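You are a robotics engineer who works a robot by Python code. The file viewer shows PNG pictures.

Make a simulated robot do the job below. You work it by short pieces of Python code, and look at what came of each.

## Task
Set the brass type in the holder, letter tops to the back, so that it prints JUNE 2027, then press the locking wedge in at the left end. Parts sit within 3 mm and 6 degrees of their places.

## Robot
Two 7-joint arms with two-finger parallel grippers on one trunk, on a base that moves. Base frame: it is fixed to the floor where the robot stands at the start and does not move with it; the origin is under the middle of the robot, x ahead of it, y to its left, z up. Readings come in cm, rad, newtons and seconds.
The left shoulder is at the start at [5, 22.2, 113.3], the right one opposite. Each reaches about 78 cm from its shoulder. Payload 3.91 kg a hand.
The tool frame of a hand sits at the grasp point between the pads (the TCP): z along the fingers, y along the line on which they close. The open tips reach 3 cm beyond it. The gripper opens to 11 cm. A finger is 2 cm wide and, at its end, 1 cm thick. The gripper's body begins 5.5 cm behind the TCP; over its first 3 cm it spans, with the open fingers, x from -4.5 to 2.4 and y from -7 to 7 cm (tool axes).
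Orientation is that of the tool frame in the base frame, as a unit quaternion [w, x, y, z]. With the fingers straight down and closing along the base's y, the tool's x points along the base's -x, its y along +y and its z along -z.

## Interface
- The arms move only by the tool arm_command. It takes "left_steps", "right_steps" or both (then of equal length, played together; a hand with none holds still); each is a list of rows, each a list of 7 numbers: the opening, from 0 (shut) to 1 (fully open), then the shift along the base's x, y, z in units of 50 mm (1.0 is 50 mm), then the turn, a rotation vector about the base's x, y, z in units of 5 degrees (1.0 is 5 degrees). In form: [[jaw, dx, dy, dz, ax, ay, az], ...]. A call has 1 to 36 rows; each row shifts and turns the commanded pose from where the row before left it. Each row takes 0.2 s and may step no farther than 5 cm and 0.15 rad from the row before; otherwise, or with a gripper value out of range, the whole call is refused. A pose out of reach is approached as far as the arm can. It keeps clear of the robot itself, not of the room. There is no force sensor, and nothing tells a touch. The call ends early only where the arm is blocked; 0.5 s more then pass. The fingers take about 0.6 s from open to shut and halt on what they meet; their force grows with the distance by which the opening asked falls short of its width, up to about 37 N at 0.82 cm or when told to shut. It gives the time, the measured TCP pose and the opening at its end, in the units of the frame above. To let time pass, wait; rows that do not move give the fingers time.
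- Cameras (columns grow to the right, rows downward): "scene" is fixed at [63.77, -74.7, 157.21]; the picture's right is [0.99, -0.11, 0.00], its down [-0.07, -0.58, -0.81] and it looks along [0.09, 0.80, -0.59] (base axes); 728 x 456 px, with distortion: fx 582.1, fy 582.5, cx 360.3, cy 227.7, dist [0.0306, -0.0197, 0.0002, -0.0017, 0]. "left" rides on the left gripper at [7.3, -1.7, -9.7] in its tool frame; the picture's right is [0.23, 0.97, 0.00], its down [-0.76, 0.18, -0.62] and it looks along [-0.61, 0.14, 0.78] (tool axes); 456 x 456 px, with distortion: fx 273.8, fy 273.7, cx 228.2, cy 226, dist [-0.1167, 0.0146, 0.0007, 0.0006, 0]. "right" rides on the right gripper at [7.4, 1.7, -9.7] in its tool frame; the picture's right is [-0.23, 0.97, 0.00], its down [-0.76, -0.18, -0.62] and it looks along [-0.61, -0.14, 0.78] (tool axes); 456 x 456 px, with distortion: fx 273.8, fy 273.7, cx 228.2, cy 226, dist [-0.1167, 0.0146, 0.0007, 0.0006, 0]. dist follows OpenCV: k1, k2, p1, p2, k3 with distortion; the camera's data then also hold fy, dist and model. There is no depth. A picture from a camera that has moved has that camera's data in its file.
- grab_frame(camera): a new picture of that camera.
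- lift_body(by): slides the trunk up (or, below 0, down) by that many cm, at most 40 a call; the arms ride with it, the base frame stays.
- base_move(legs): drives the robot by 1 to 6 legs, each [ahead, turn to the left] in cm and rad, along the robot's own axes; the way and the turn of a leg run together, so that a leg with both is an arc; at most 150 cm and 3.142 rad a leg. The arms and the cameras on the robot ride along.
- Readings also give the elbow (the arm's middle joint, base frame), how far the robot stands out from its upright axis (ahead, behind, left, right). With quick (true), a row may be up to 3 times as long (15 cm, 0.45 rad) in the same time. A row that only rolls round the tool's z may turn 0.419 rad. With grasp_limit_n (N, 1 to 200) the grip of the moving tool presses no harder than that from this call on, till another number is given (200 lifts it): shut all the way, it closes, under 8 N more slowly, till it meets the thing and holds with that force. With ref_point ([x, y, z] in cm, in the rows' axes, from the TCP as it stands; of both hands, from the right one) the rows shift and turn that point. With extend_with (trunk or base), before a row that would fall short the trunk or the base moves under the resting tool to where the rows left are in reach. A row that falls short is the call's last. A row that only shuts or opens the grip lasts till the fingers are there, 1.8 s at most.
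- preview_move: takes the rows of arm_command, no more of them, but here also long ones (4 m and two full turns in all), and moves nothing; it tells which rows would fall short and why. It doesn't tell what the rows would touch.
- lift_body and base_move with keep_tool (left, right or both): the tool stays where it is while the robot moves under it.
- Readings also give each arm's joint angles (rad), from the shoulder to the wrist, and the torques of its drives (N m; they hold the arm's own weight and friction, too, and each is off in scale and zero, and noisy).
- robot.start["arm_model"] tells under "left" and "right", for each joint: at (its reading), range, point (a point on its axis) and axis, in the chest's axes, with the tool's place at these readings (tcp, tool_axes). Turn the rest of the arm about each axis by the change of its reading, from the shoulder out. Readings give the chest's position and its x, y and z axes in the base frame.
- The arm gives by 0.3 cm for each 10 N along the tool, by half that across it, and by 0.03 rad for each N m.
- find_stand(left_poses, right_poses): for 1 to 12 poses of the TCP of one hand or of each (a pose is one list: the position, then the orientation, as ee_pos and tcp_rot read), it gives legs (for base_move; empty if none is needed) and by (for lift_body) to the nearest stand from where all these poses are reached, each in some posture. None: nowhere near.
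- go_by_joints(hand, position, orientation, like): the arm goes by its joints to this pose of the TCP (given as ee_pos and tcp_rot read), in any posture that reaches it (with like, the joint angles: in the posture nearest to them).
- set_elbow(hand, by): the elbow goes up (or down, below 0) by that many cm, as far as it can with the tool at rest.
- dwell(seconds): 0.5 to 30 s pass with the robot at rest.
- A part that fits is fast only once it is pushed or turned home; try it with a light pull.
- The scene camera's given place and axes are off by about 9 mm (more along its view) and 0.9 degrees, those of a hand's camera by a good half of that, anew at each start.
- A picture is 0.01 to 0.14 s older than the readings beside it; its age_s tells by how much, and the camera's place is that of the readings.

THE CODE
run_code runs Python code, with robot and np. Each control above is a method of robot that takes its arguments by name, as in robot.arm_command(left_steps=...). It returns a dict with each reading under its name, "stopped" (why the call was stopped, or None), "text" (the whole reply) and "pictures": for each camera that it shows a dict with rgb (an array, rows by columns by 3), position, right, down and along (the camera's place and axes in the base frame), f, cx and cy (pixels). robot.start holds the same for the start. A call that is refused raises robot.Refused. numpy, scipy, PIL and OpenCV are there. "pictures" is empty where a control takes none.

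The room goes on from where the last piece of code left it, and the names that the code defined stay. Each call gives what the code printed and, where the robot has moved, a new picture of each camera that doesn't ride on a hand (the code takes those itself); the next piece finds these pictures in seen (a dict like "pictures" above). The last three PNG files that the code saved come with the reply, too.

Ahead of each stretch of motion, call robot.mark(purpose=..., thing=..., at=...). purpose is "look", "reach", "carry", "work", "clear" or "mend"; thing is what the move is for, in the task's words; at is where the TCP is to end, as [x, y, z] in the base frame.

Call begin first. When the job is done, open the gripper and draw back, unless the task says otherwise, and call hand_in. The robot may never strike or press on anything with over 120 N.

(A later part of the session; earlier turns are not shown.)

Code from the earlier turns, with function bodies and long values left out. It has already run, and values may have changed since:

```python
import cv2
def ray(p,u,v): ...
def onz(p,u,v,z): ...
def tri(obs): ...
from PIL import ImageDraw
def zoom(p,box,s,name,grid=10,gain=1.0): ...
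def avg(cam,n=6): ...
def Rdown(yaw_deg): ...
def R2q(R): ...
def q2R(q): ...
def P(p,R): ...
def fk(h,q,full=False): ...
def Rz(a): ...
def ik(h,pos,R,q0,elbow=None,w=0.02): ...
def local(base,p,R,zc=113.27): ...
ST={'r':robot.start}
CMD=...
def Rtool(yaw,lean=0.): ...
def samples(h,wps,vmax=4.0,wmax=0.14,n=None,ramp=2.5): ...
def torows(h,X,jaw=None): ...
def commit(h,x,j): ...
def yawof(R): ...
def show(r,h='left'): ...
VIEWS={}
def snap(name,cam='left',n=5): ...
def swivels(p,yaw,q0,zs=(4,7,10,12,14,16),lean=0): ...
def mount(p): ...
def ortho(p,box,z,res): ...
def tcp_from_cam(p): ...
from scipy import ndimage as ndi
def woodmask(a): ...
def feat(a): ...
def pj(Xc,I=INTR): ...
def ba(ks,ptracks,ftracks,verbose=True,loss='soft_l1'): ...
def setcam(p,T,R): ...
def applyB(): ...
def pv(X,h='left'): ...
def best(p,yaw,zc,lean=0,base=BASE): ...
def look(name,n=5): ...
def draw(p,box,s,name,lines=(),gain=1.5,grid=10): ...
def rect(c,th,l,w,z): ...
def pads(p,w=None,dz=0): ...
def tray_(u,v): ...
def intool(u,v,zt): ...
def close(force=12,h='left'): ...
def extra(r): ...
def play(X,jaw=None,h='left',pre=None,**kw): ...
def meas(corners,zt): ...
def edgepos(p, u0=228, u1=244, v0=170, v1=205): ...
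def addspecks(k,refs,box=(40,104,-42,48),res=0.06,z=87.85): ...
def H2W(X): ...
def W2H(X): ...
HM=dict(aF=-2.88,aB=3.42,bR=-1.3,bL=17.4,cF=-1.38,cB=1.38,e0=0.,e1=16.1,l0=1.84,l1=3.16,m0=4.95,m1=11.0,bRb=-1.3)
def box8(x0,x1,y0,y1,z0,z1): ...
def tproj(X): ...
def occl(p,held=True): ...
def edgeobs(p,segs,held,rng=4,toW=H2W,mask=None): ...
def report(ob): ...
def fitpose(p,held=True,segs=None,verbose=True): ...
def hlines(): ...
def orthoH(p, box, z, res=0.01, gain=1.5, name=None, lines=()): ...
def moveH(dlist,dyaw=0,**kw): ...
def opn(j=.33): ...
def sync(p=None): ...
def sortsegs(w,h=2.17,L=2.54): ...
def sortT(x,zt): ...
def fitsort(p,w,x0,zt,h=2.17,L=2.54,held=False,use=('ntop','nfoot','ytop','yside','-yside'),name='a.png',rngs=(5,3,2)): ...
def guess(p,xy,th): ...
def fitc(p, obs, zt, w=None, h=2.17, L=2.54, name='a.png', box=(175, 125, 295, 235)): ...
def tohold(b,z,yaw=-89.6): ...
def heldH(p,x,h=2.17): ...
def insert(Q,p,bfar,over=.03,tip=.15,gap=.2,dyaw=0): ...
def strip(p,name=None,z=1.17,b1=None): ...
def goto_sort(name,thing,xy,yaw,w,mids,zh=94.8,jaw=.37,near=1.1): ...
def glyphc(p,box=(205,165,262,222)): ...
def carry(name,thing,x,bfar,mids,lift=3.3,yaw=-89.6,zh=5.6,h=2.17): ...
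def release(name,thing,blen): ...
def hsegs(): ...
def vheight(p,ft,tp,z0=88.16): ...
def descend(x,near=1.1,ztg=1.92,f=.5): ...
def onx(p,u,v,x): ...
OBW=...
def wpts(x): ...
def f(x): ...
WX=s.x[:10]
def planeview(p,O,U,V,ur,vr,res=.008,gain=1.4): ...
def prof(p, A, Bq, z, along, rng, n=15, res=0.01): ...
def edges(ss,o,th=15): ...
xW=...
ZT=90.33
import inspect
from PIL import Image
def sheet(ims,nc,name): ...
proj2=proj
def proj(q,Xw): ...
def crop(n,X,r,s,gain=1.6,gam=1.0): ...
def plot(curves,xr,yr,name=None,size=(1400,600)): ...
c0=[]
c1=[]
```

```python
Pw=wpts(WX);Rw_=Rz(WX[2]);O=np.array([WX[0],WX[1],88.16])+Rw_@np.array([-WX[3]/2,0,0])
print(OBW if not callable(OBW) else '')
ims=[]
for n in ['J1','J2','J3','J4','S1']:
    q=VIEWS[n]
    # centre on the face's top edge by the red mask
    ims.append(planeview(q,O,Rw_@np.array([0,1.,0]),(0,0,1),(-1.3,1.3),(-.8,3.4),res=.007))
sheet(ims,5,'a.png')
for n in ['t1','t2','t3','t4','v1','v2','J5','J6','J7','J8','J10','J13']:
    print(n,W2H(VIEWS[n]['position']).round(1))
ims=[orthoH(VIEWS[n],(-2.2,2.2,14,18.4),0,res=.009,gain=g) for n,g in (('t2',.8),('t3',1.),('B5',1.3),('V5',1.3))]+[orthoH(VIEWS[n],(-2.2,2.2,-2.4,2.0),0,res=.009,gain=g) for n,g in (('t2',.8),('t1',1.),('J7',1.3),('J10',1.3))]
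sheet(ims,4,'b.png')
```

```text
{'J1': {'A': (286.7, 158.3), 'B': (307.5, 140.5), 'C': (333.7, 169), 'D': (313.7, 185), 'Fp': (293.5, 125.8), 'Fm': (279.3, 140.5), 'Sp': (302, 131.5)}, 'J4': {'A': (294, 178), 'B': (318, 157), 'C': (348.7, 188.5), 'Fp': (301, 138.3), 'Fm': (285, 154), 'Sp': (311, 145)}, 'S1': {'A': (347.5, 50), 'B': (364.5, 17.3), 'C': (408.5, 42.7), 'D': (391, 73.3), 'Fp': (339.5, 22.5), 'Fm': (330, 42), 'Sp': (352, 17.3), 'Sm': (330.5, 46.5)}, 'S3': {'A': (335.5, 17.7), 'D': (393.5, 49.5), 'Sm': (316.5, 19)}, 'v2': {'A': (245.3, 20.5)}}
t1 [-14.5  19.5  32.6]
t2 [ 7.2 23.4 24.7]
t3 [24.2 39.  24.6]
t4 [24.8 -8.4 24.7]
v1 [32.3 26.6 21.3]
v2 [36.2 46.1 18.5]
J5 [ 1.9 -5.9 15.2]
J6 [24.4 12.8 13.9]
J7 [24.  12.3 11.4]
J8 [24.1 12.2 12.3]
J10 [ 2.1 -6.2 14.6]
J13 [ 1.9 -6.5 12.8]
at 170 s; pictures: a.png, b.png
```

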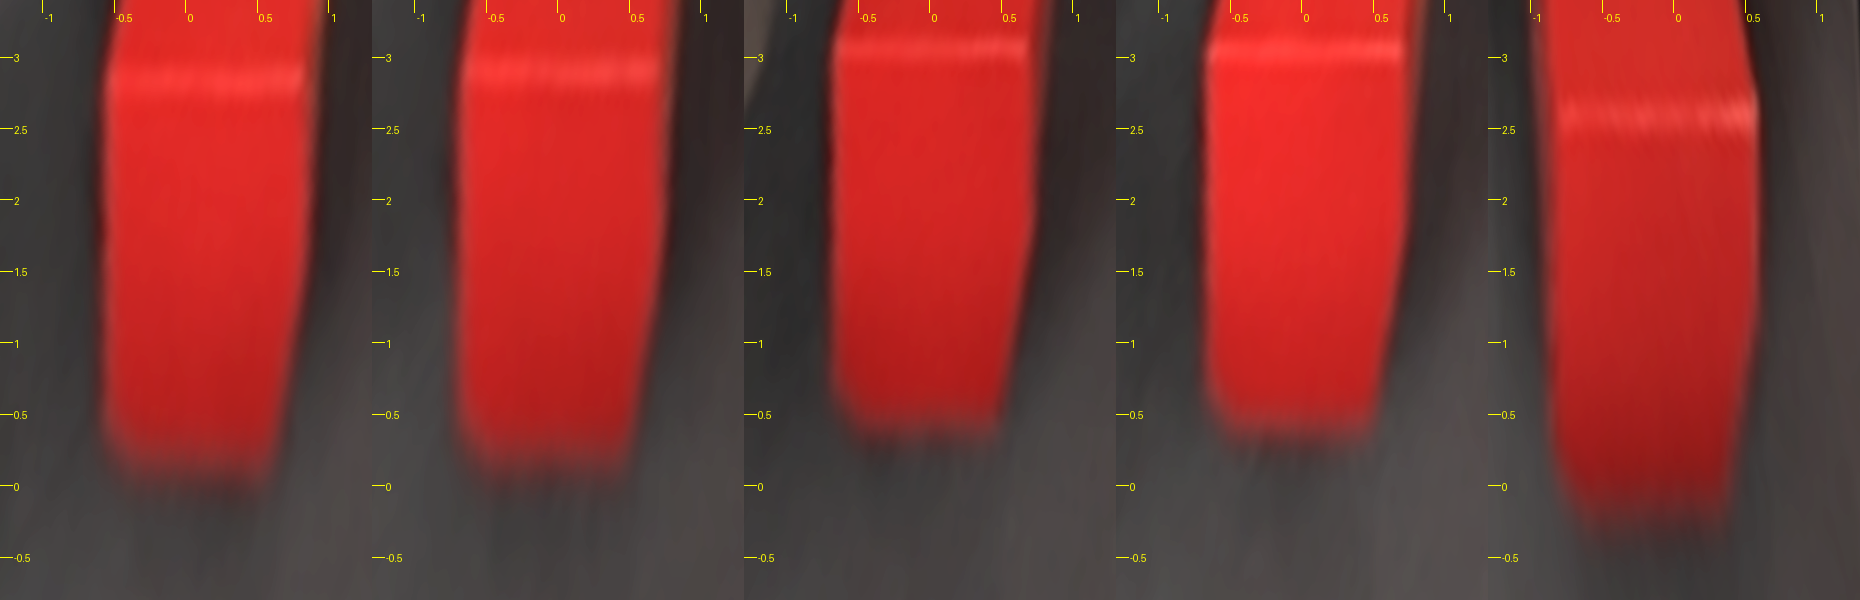

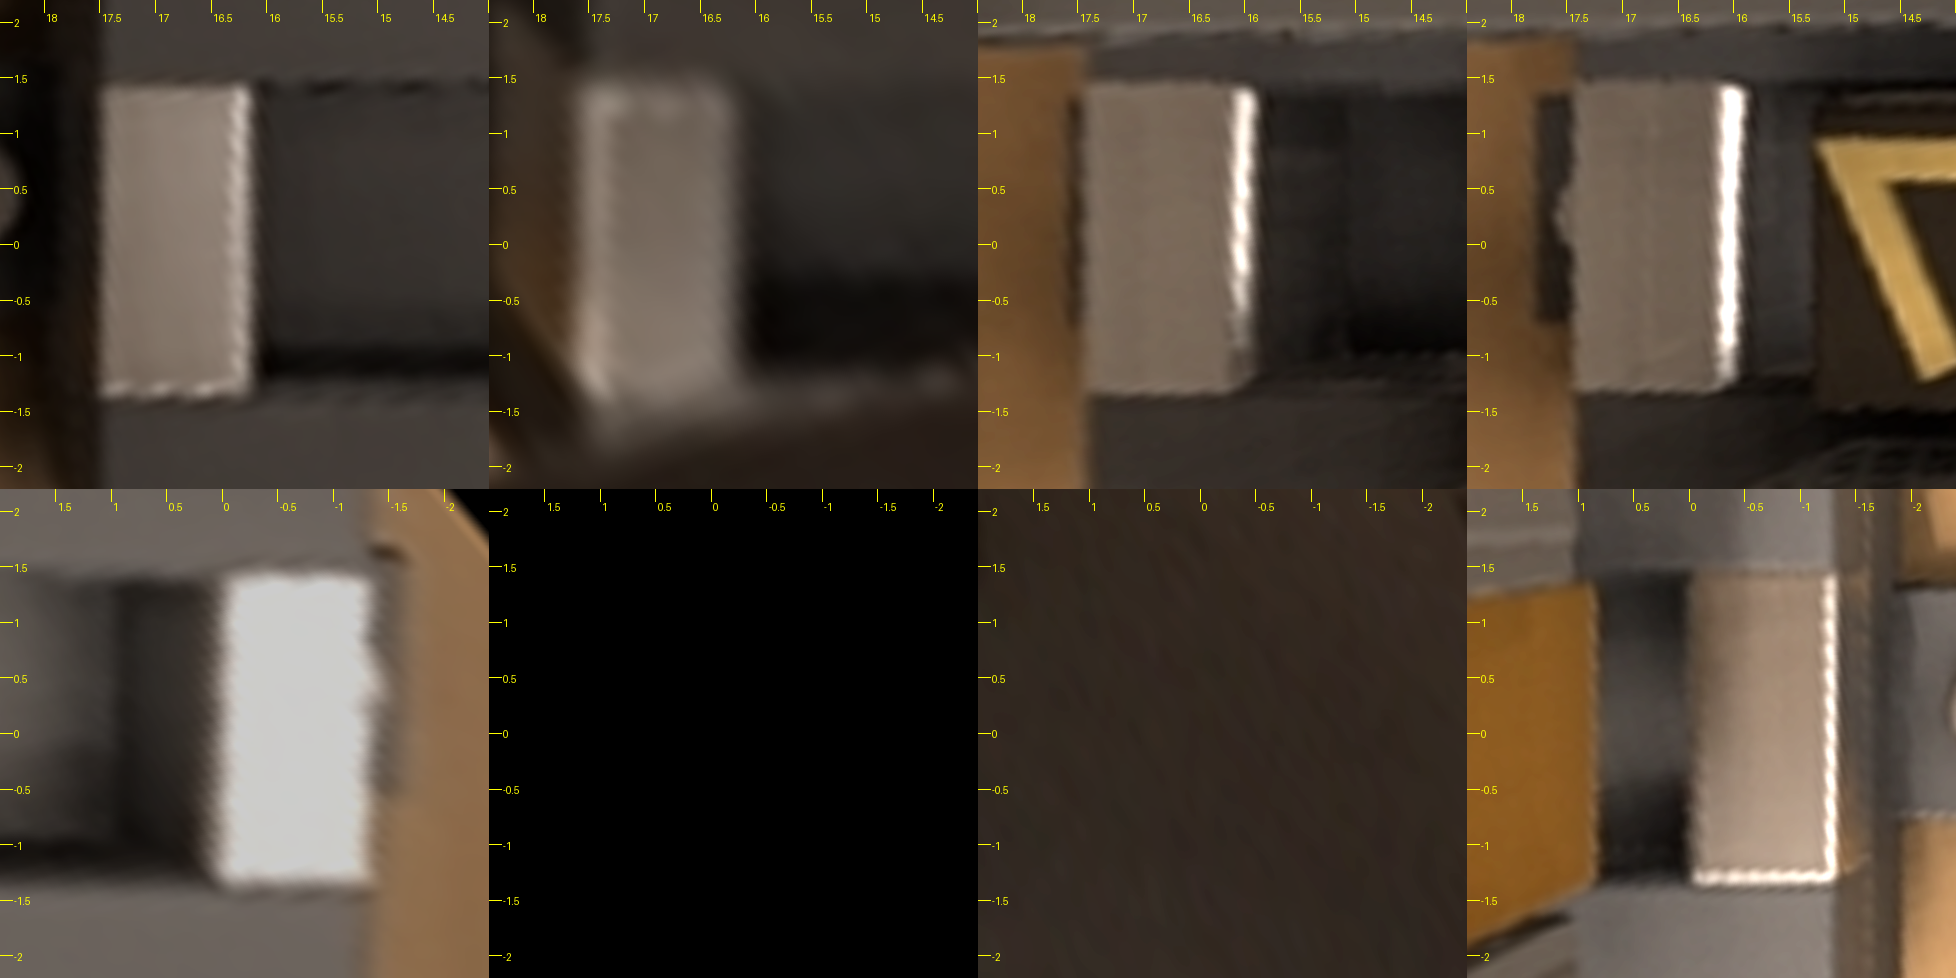

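```python
tapdir=Rz(WX[2])@np.array([0,1.,0]);tl=VIEWS['W2']['R'].T@tapdir;now=VIEWS['W7']['R']@tl
print('taper faces (world):',now.round(2));assert now[1]>.9
robot.mark(purpose='work',thing='locking wedge',at=[53.93,-0.52,91.75])
try:
    moveH([(0.02,0.08,-0.25),(0.02,0.08,-1.8)],vmax=.45)
except RuntimeError as e: print('guard (overdrive expected):',e, ST['r']['stopped'])
p=look('W8',5);fitpose(p);heldH(p,xW,2.66);print(CMD['left']['p'])
ims=[zoom(VIEWS[n],(180,130,300,250),6,None,grid=0,gain=1.6) for n in ('W6','W8')]
sheet(ims,2,'a.png')
```

```text
taper faces (world): [-0.01  1.   -0.  ]
  !! left joints allow a turn about the tool's z of: [3.665, -2.269]
t 171.5 stopped None left tcp [53.93, -0.45, 93.3] cmd [53.95 -0.52 91.75] yaw -89.52 rot err [-0.97 -0.65  0.09] w 2.35
   q [1.595, 0.764, -1.662, 2.45, -1.632, 1.504, 0.737] elbow [71.47, 22.6, 113.86] chest [24.74, 4.84, 113.68] tq [-1.46, 0.43, -3.59, -0.44, -0.53, -0.91, -0.16]
guard (overdrive expected): fell short None
cam-tcp [54.1  -0.41 93.22] yaw -89.51 tilt [-0.79 -0.61  0.  ]
fit shift [ 0.14 -0.04 -0.02] [ 0.02 -0.02  0.05] sd [0.012, 0.011, 0.024] TCP in holder [-0.02, 15.803, 3.175] yaw rel 0.03
{'aF': (0.0, 43), 'aB': (0.0, 37), 'l0': (-0.01, 14), 'l1': (-0.01, 12), 'm1': (0.0, 5)}
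foot near corners [[1.249, 14.585, -1.155], [-1.29, 14.568, -1.183]] centre a -0.021 top near/far b [14.61 16.04] tips z 0.18
[53.95 -0.52 91.75]
at 172 s; pictures: scene, a.png
```

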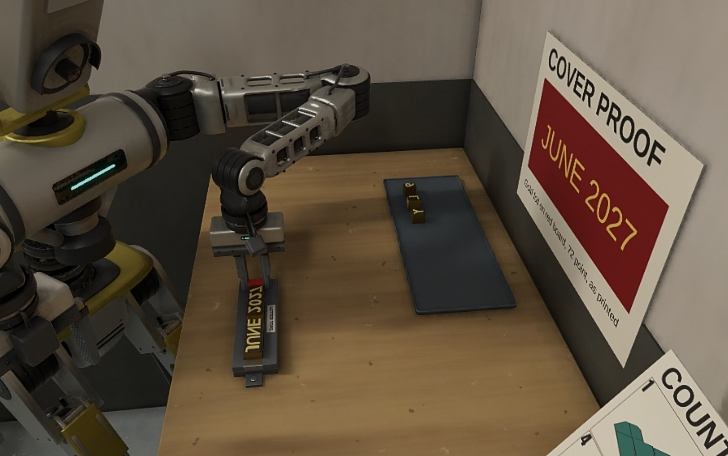

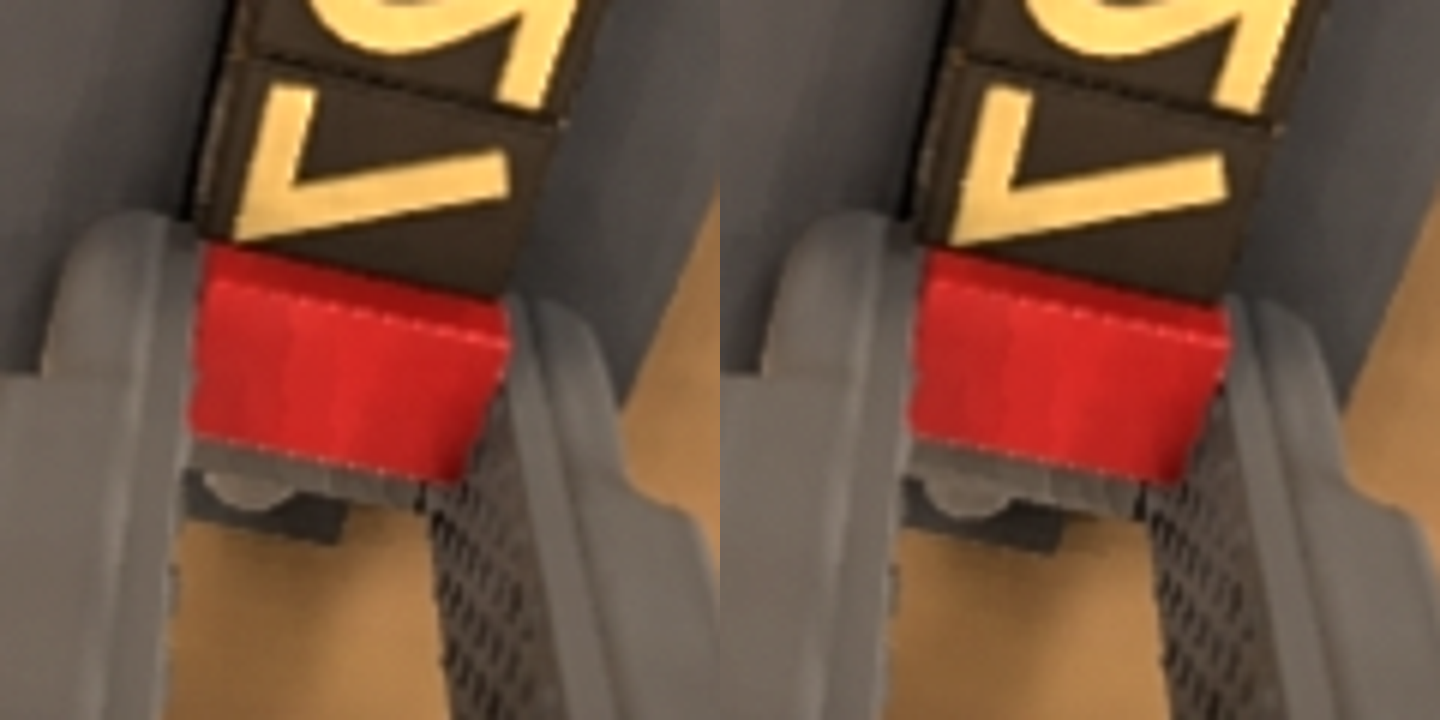

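```python
ims=[orthoH(VIEWS[n],(-1.8,1.8,6.5,17.5),1.17,res=.007,gain=1.8) for n in ('W4','W6','W8')]
sheet(ims,1,'a.png')
cs=[]
for n in ['V5','W4','W5','W6','W7','W8']:
    ss,o=prof(VIEWS[n],(-.3,0,1.17),(.3,0,1.17),0,(0,1,0),(7.5,15.5));cs.append((n,ss,o))
plot(cs,(7.5,15.5),(0,200),'b.png',size=(1800,600))
ref=cs[1][2]
for n,ss,o in cs:
    out=[]
    for lo,hi in ((8.3,9.7),(9.8,11.3),(11.4,12.9),(13,14.3)):
        m=(ss>lo)&(ss<hi);sh=np.arange(-.2,.2,.002);sc=[np.corrcoef(np.interp(ss[m]+d,ss,o),ref[m])[0,1] for d in sh];out.append(round(sh[np.argmax(sc)],3))
    print(n,out)
```

```text
V5 [np.float64(0.03), np.float64(0.024), np.float64(0.028), np.float64(0.05)]
W4 [np.float64(0.0), np.float64(0.0), np.float64(0.0), np.float64(0.0)]
W5 [np.float64(-0.004), np.float64(-0.002), np.float64(0.0), np.float64(0.006)]
W6 [np.float64(-0.006), np.float64(-0.004), np.float64(-0.002), np.float64(0.004)]
W7 [np.float64(0.0), np.float64(0.002), np.float64(0.002), np.float64(0.004)]
W8 [np.float64(-0.006), np.float64(-0.006), np.float64(-0.006), np.float64(-0.002)]
at 172 s; pictures: a.png, b.png
```

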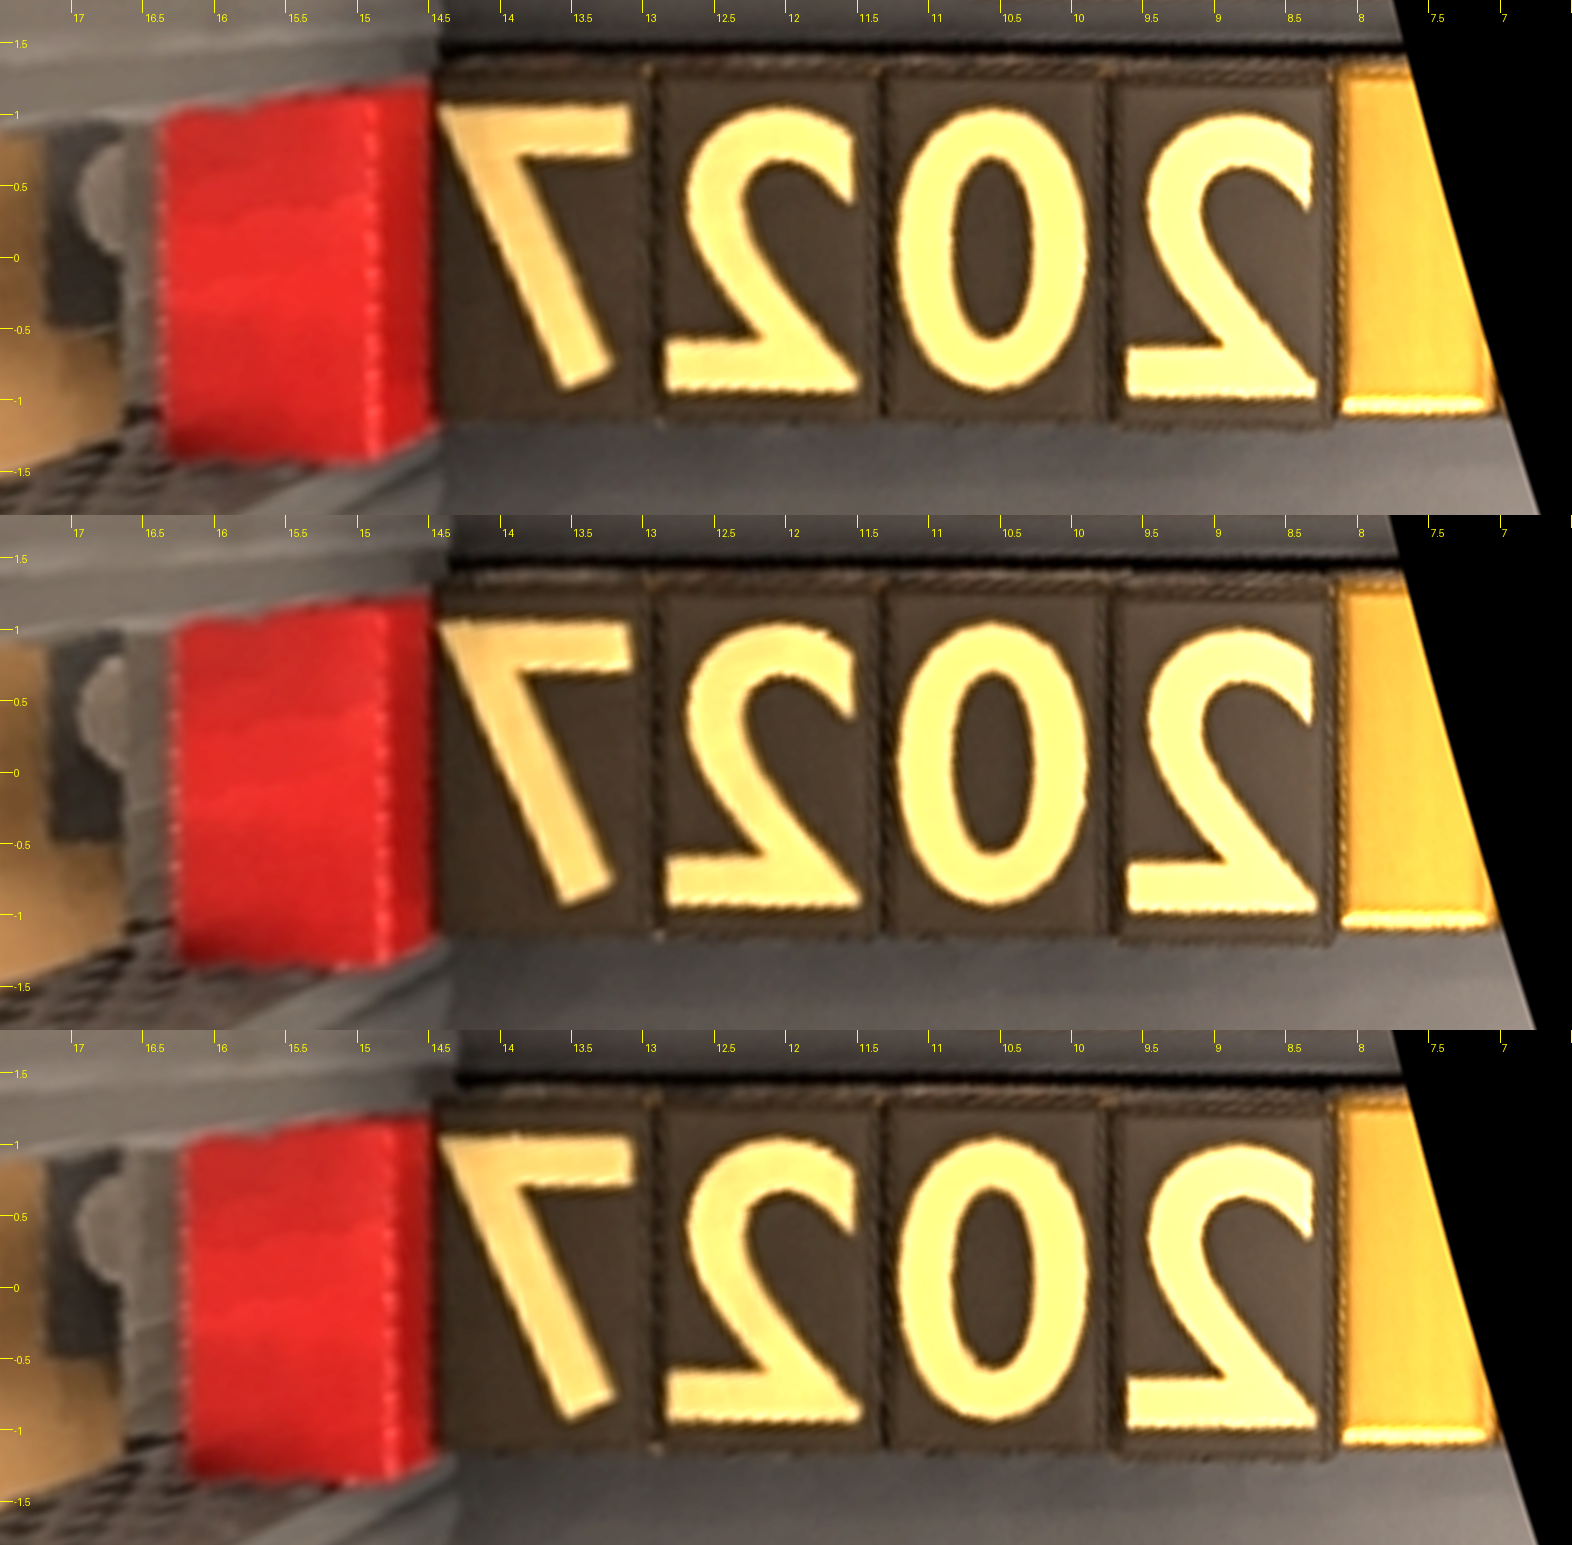

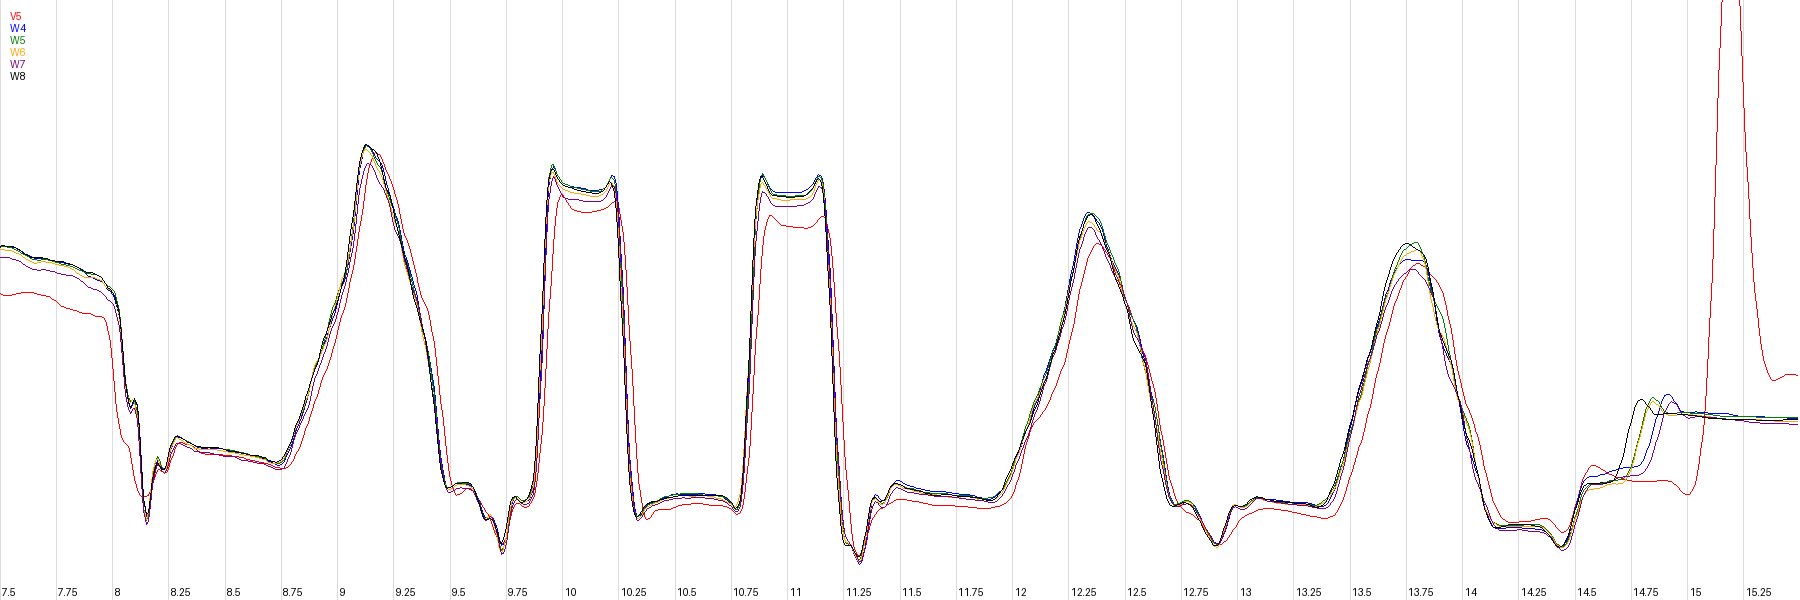

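```python
robot.mark(purpose='work',thing='locking wedge',at=[53.95,-0.52,93.47])
moveH([(0,0,93.47-CMD['left']['p'][2])],vmax=.6)
p=look('W9',5);fitpose(p);heldH(p,xW,2.66)
sheet([zoom(VIEWS[n],(180,130,300,250),6,None,grid=0,gain=1.6) for n in ('W8','W9')],2,'a.png')
```

```text
!! left joints allow a turn about the tool's z of: [3.665, -2.269]
t 172.8 stopped None left tcp [54.01, -0.42, 93.48] cmd [53.95 -0.52 93.47] yaw -89.35 rot err [-0.24 -0.41  0.25] w 2.35
   q [1.604, 0.761, -1.651, 2.449, -1.607, 1.517, 0.738] elbow [71.73, 22.67, 114.36] chest [24.96, 4.7, 113.71] tq [8.3, 0.19, 4.38, 0.0, 0.01, -0.05, -0.09]
cam-tcp [54.11 -0.36 93.57] yaw -89.44 tilt [-0.09 -0.4   0.  ]
fit shift [ 0.11 -0.02  0.  ] [ 0.01 -0.02  0.03] sd [0.012, 0.012, 0.024] TCP in holder [-0.002, 15.861, 3.457] yaw rel 0.09
{'aF': (0.0, 44), 'aB': (0.0, 37), 'l0': (-0.011, 13), 'l1': (-0.011, 12), 'm1': (0.0, 5)}
foot near corners [[1.253, 14.696, -0.892], [-1.287, 14.677, -0.91]] centre a -0.017 top near/far b [14.69 16.12] tips z 0.46
at 173 s; pictures: scene, a.png
```

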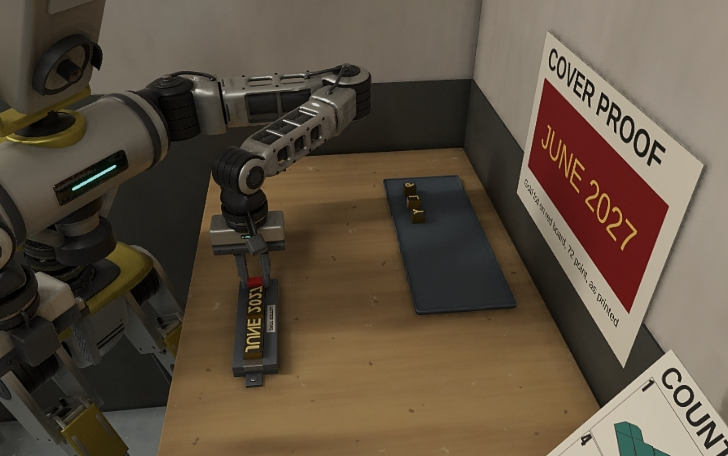

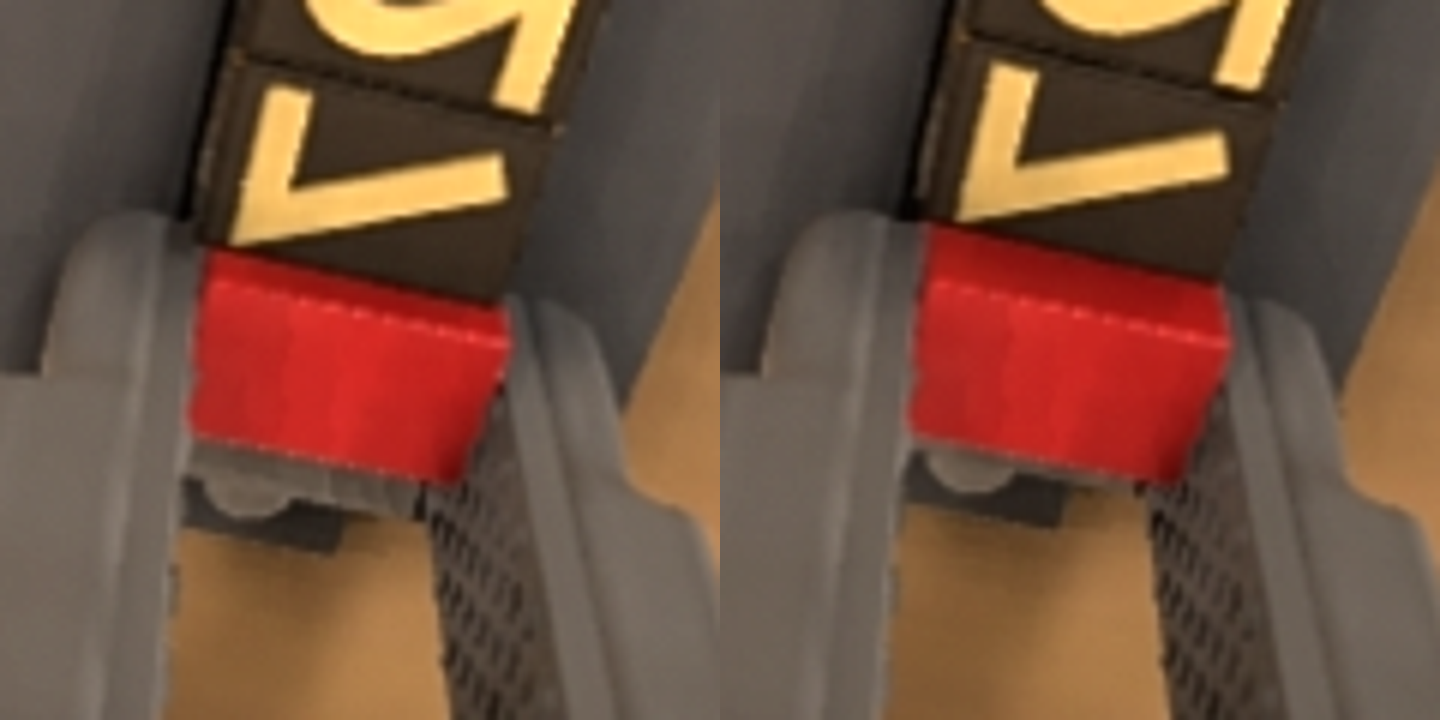

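```python
print('ZT',ZT,{k:np.round(globals()[k],2).tolist() for k in ('xU','xN','xE','xS','xA','xO','xB','xV','xW')})
# height of each glyph face, held (X4) against resting (X5 and later), by the glyph's apparent size in the holder frame
def face(p,b0,b1,z,res=.01):
    As=np.arange(1.2,-1.1,-res);Bs=np.arange(b1,b0,-res);Bm,Am=np.meshgrid(Bs,As)
    uv=proj(p,H2W(np.c_[Am.ravel(),Bm.ravel(),np.full(Am.size,z)])).reshape(*Am.shape,2)
    return ndi.map_coordinates(p['rgb'][...,1].astype(float),[uv[...,1],uv[...,0]],order=3).astype('f4')
def scale(pa,pb,b0,b1):
    A=face(pa,b0,b1,1.17);Bq=face(pb,b0,b1,1.17);M=np.eye(2,3,dtype='f4')
    (dx,dy),_=cv2.phaseCorrelate(A,Bq);M[0,2]=dx;M[1,2]=dy
    cc,M=cv2.findTransformECC(A,Bq,M,cv2.MOTION_AFFINE,(3,200,1e-7),None,5)
    c=np.array([A.shape[1]/2,A.shape[0]/2,1]);return cc,M[0,0],M[1,1],(M@c-c[:2])*.01
rng={'U':(1.46,3.36),'N':(3.36,5.27),'E':(5.27,6.95),'A':(8.17,9.73),'O':(9.73,11.32),'B':(11.32,12.92),'V':(12.92,14.52)}
for k,(b0,b1) in rng.items():
    try:
        cc,sb,sa,d=scale(VIEWS[k+'5'],VIEWS[k+'4'],b0,b1+.1)
        print(k,'cc %.3f scale b %.4f a %.4f'%(cc,sb,sa),'drop %.2f'%(11.5*(1-1/sa)),'shift',d.round(2),'TCP z',W2H(VIEWS[k+'4']['T'])[2].round(3),W2H(VIEWS[k+'5']['T'])[2].round(3))
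    except Exception as e: print(k,'failed',str(e)[:60])
```

```text
ZT 90.33 {'xU': [0.23, 0.02, -0.24, 1.84, 1.85], 'xN': [-0.01, 0.04, -0.08, 1.87, 1.87], 'xE': [0.36, 0.03, 0.21, 1.64, 1.88], 'xS': [0.52, 0.03, 0.38, 1.17, 2.05], 'xA': [0.36, 0.03, 0.29, 1.55, 1.98], 'xO': [0.42, 0.03, 0.26, 1.54, 1.85], 'xB': [0.24, 0.04, 0.03, 1.57, 1.79], 'xV': [0.5, 0.02, 0.11, 1.54, 1.98], 'xW': [0.45, 0.05, 0.33, 1.43, 1.7]}
U cc 1.000 scale b 0.9944 a 0.9983 drop -0.02 shift [-0.04 -0.  ] TCP z 3.129 3.142
N cc 0.979 scale b 1.0339 a 1.0157 drop 0.18 shift [-0.16  0.04] TCP z 3.134 3.157
E cc 0.977 scale b 1.0425 a 1.0234 drop 0.26 shift [-0.01  0.04] TCP z 3.151 3.159
A cc 0.985 scale b 1.0209 a 1.0057 drop 0.07 shift [-0.05 -0.01] TCP z 3.126 3.125
O cc 0.988 scale b 1.0266 a 1.0192 drop 0.22 shift [-0.11  0.03] TCP z 3.15 3.141
B cc 0.982 scale b 1.0447 a 1.0278 drop 0.31 shift [-0.12  0.08] TCP z 3.151 3.147
V cc 0.990 scale b 1.0365 a 1.0218 drop 0.24 shift [-0.08  0.04] TCP z 3.254 3.153
at 173 s; pictures: none, as the robot has not moved
```

```python
def glyphimg(p,b0,b1,z=1.17,res=.01):
    As=np.arange(1.3,-1.3,-res);Bs=np.arange(b1,b0,-res);Bm,Am=np.meshgrid(Bs,As)
    uv=proj(p,H2W(np.c_[Am.ravel(),Bm.ravel(),np.full(Am.size,z)])).reshape(*Am.shape,2)
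    c=[ndi.map_coordinates(p['rgb'][...,i].astype(float),[uv[...,1],uv[...,0]],order=3) for i in range(3)]
    g=c[1];lo=np.percentile(g,30);hi=np.percentile(g,88);m=(g>(lo+hi)/2)&(c[0]>1.25*c[2])
    lab,nl=ndi.label(m);k=np.argmax(np.bincount(lab.ravel())[1:])+1;m=lab==k
    return m,Am,Bm,np.dstack(c)
ims=[]
for k,(b0,b1) in rng.items():
    out=[]
    for n in ([k+'4',k+'5'] if k!='U' else ['U5','U6']):
        m,Am,Bm,c=glyphimg(VIEWS[n],b0-.1,b1+.15);out.append((Am[m].mean(),Bm[m].mean(),Am[m].std(),Bm[m].std(),m.sum(),Am[m].max()-Am[m].min()))
        c=np.clip(c*1.5,0,255);c[m^ndi.binary_erosion(m)]=(255,0,0);im=Image.new('RGB',(220,260));im.paste(Image.fromarray(c.astype('u1')));ims.append(im)
    o=np.array(out);print(k,'shift a,b',(o[0,:2]-o[1,:2]).round(3),'scale a %.4f b %.4f'%tuple(o[0,2:4]/o[1,2:4]),'height',o[:,5].round(2),'drop %.2f'%(11.5*(1-o[1,2]/o[0,2])))
sheet(ims[0::2]+ims[1::2],7,'a.png')
for n in VIEWS:
    if n[0] in 'JUNESAOBVW' and abs(W2H(VIEWS[n]['T'])[0])<1: print(n,'cmd %.2f'%VIEWS[n]['cmd'][0][2],'read %.2f'%VIEWS[n]['tcp'][2],'raw %.2f'%VIEWS[n]['raw'][0][2],'fit %.2f'%VIEWS[n]['T'][2],'w',VIEWS[n]['w'])
```

```text
U shift a,b [-0.03  0.07] scale a 1.0161 b 1.0398 height [2.01 1.97] drop 0.18
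N shift a,b [-0.04  0.14] scale a 1.0197 b 1.0303 height [2.02 1.98] drop 0.22
E shift a,b [-0.04  0.  ] scale a 1.0188 b 1.0292 height [2.02 1.98] drop 0.21
A shift a,b [0.02 0.04] scale a 1.0072 b 1.0128 height [1.98 1.96] drop 0.08
O shift a,b [-0.02  0.11] scale a 1.0196 b 1.0253 height [1.98 1.93] drop 0.22
B shift a,b [-0.07  0.12] scale a 1.0253 b 1.0451 height [2.03 1.98] drop 0.28
V shift a,b [-0.03  0.07] scale a 1.0204 b 1.0300 height [2.   1.96] drop 0.23
J5 cmd 96.00 read 95.69 raw 95.69 fit 95.68 w 0.0
J10 cmd 95.00 read 95.06 raw 95.17 fit 95.09 w 2.44
J11 cmd 93.30 read 93.37 raw 93.43 fit 93.43 w 2.44
J12 cmd 93.08 read 93.24 raw 93.24 fit 93.26 w 2.44
J13 cmd 93.08 read 93.20 raw 93.25 fit 93.29 w 3.65
U3 cmd 95.54 read 95.74 raw 95.83 fit 95.72 w 2.46
U4 cmd 93.04 read 93.25 raw 93.17 fit 93.20 w 2.46
U5 cmd 93.04 read 93.25 raw 93.22 fit 93.21 w 2.46
U6 cmd 93.04 read 93.17 raw 93.23 fit 93.21 w 3.67
N3 cmd 95.52 read 95.53 raw 95.72 fit 95.58 w 2.45
N4 cmd 93.16 read 93.23 raw 93.16 fit 93.20 w 2.45
N5 cmd 93.16 read 93.29 raw 93.21 fit 93.23 w 3.66
E3 cmd 95.52 read 95.59 raw 95.63 fit 95.55 w 2.45
E4 cmd 93.19 read 93.24 raw 93.23 fit 93.22 w 2.45
E5 cmd 93.19 read 93.27 raw 93.20 fit 93.23 w 3.64
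S4 cmd 95.37 read 95.55 raw 95.49 fit 95.49 w 2.42
S5 cmd 93.09 read 93.16 raw 93.22 fit 93.18 w 2.42
S6 cmd 93.09 read 93.16 raw 93.29 fit 93.18 w 3.61
A3 cmd 95.52 read 95.66 raw 95.69 fit 95.66 w 2.45
A4 cmd 93.12 read 93.29 raw 93.26 fit 93.20 w 2.45
A5 cmd 93.12 read 93.20 raw 93.28 fit 93.19 w 3.68
O3 cmd 95.52 read 95.60 raw 95.64 fit 95.59 w 2.45
O4 cmd 93.16 read 93.21 raw 93.17 fit 93.22 w 2.45
O5 cmd 93.16 read 93.25 raw 93.26 fit 93.21 w 3.64
B3 cmd 95.47 read 95.54 raw 95.47 fit 95.54 w 2.45
B4 cmd 93.15 read 93.10 raw 93.28 fit 93.22 w 2.45
B5 cmd 93.15 read 93.26 raw 93.22 fit 93.22 w 3.64
V3 cmd 95.62 read 95.67 raw 95.72 fit 95.63 w 2.46
V4 cmd 93.25 read 93.33 raw 93.35 fit 93.32 w 2.46
V5 cmd 93.25 read 93.22 raw 93.24 fit 93.22 w 3.66
W3 cmd 96.07 read 95.95 raw 96.08 fit 95.99 w 2.35
W4 cmd 93.50 read 93.45 raw 93.54 fit 93.48 w 2.35
W5 cmd 92.80 read 93.23 raw 93.41 fit 93.31 w 2.35
W6 cmd 92.35 read 93.23 raw 93.41 fit 93.32 w 2.35
W7 cmd 93.55 read 93.53 raw 93.58 fit 93.50 w 2.35
W8 cmd 91.75 read 93.30 raw 93.22 fit 93.25 w 2.35
W9 cmd 93.47 read 93.48 raw 93.57 fit 93.53 w 2.35
at 173 s; pictures: a.png
```

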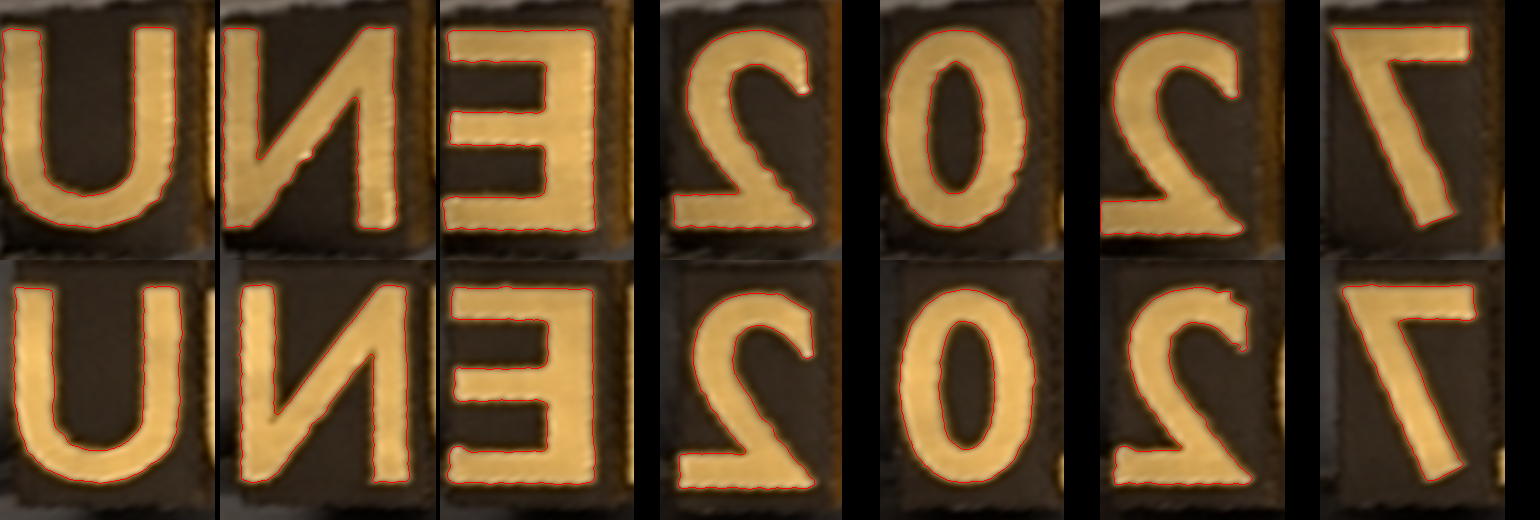

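```python
for nm,fn in (('v1','a.png'),('v2','b.png')):
    q=VIEWS[nm];zoom(q,(0,0,456,400),4,fn,grid=0,gain=1.5)
sheet([zoom(VIEWS[n],(130,90,330,290),3,None,grid=0,gain=1.8) for n in ['N1','O1','E1','A1','S1','V1']],3,'c.png')
```

```text
at 173 s; pictures: a.png, b.png, c.png
```

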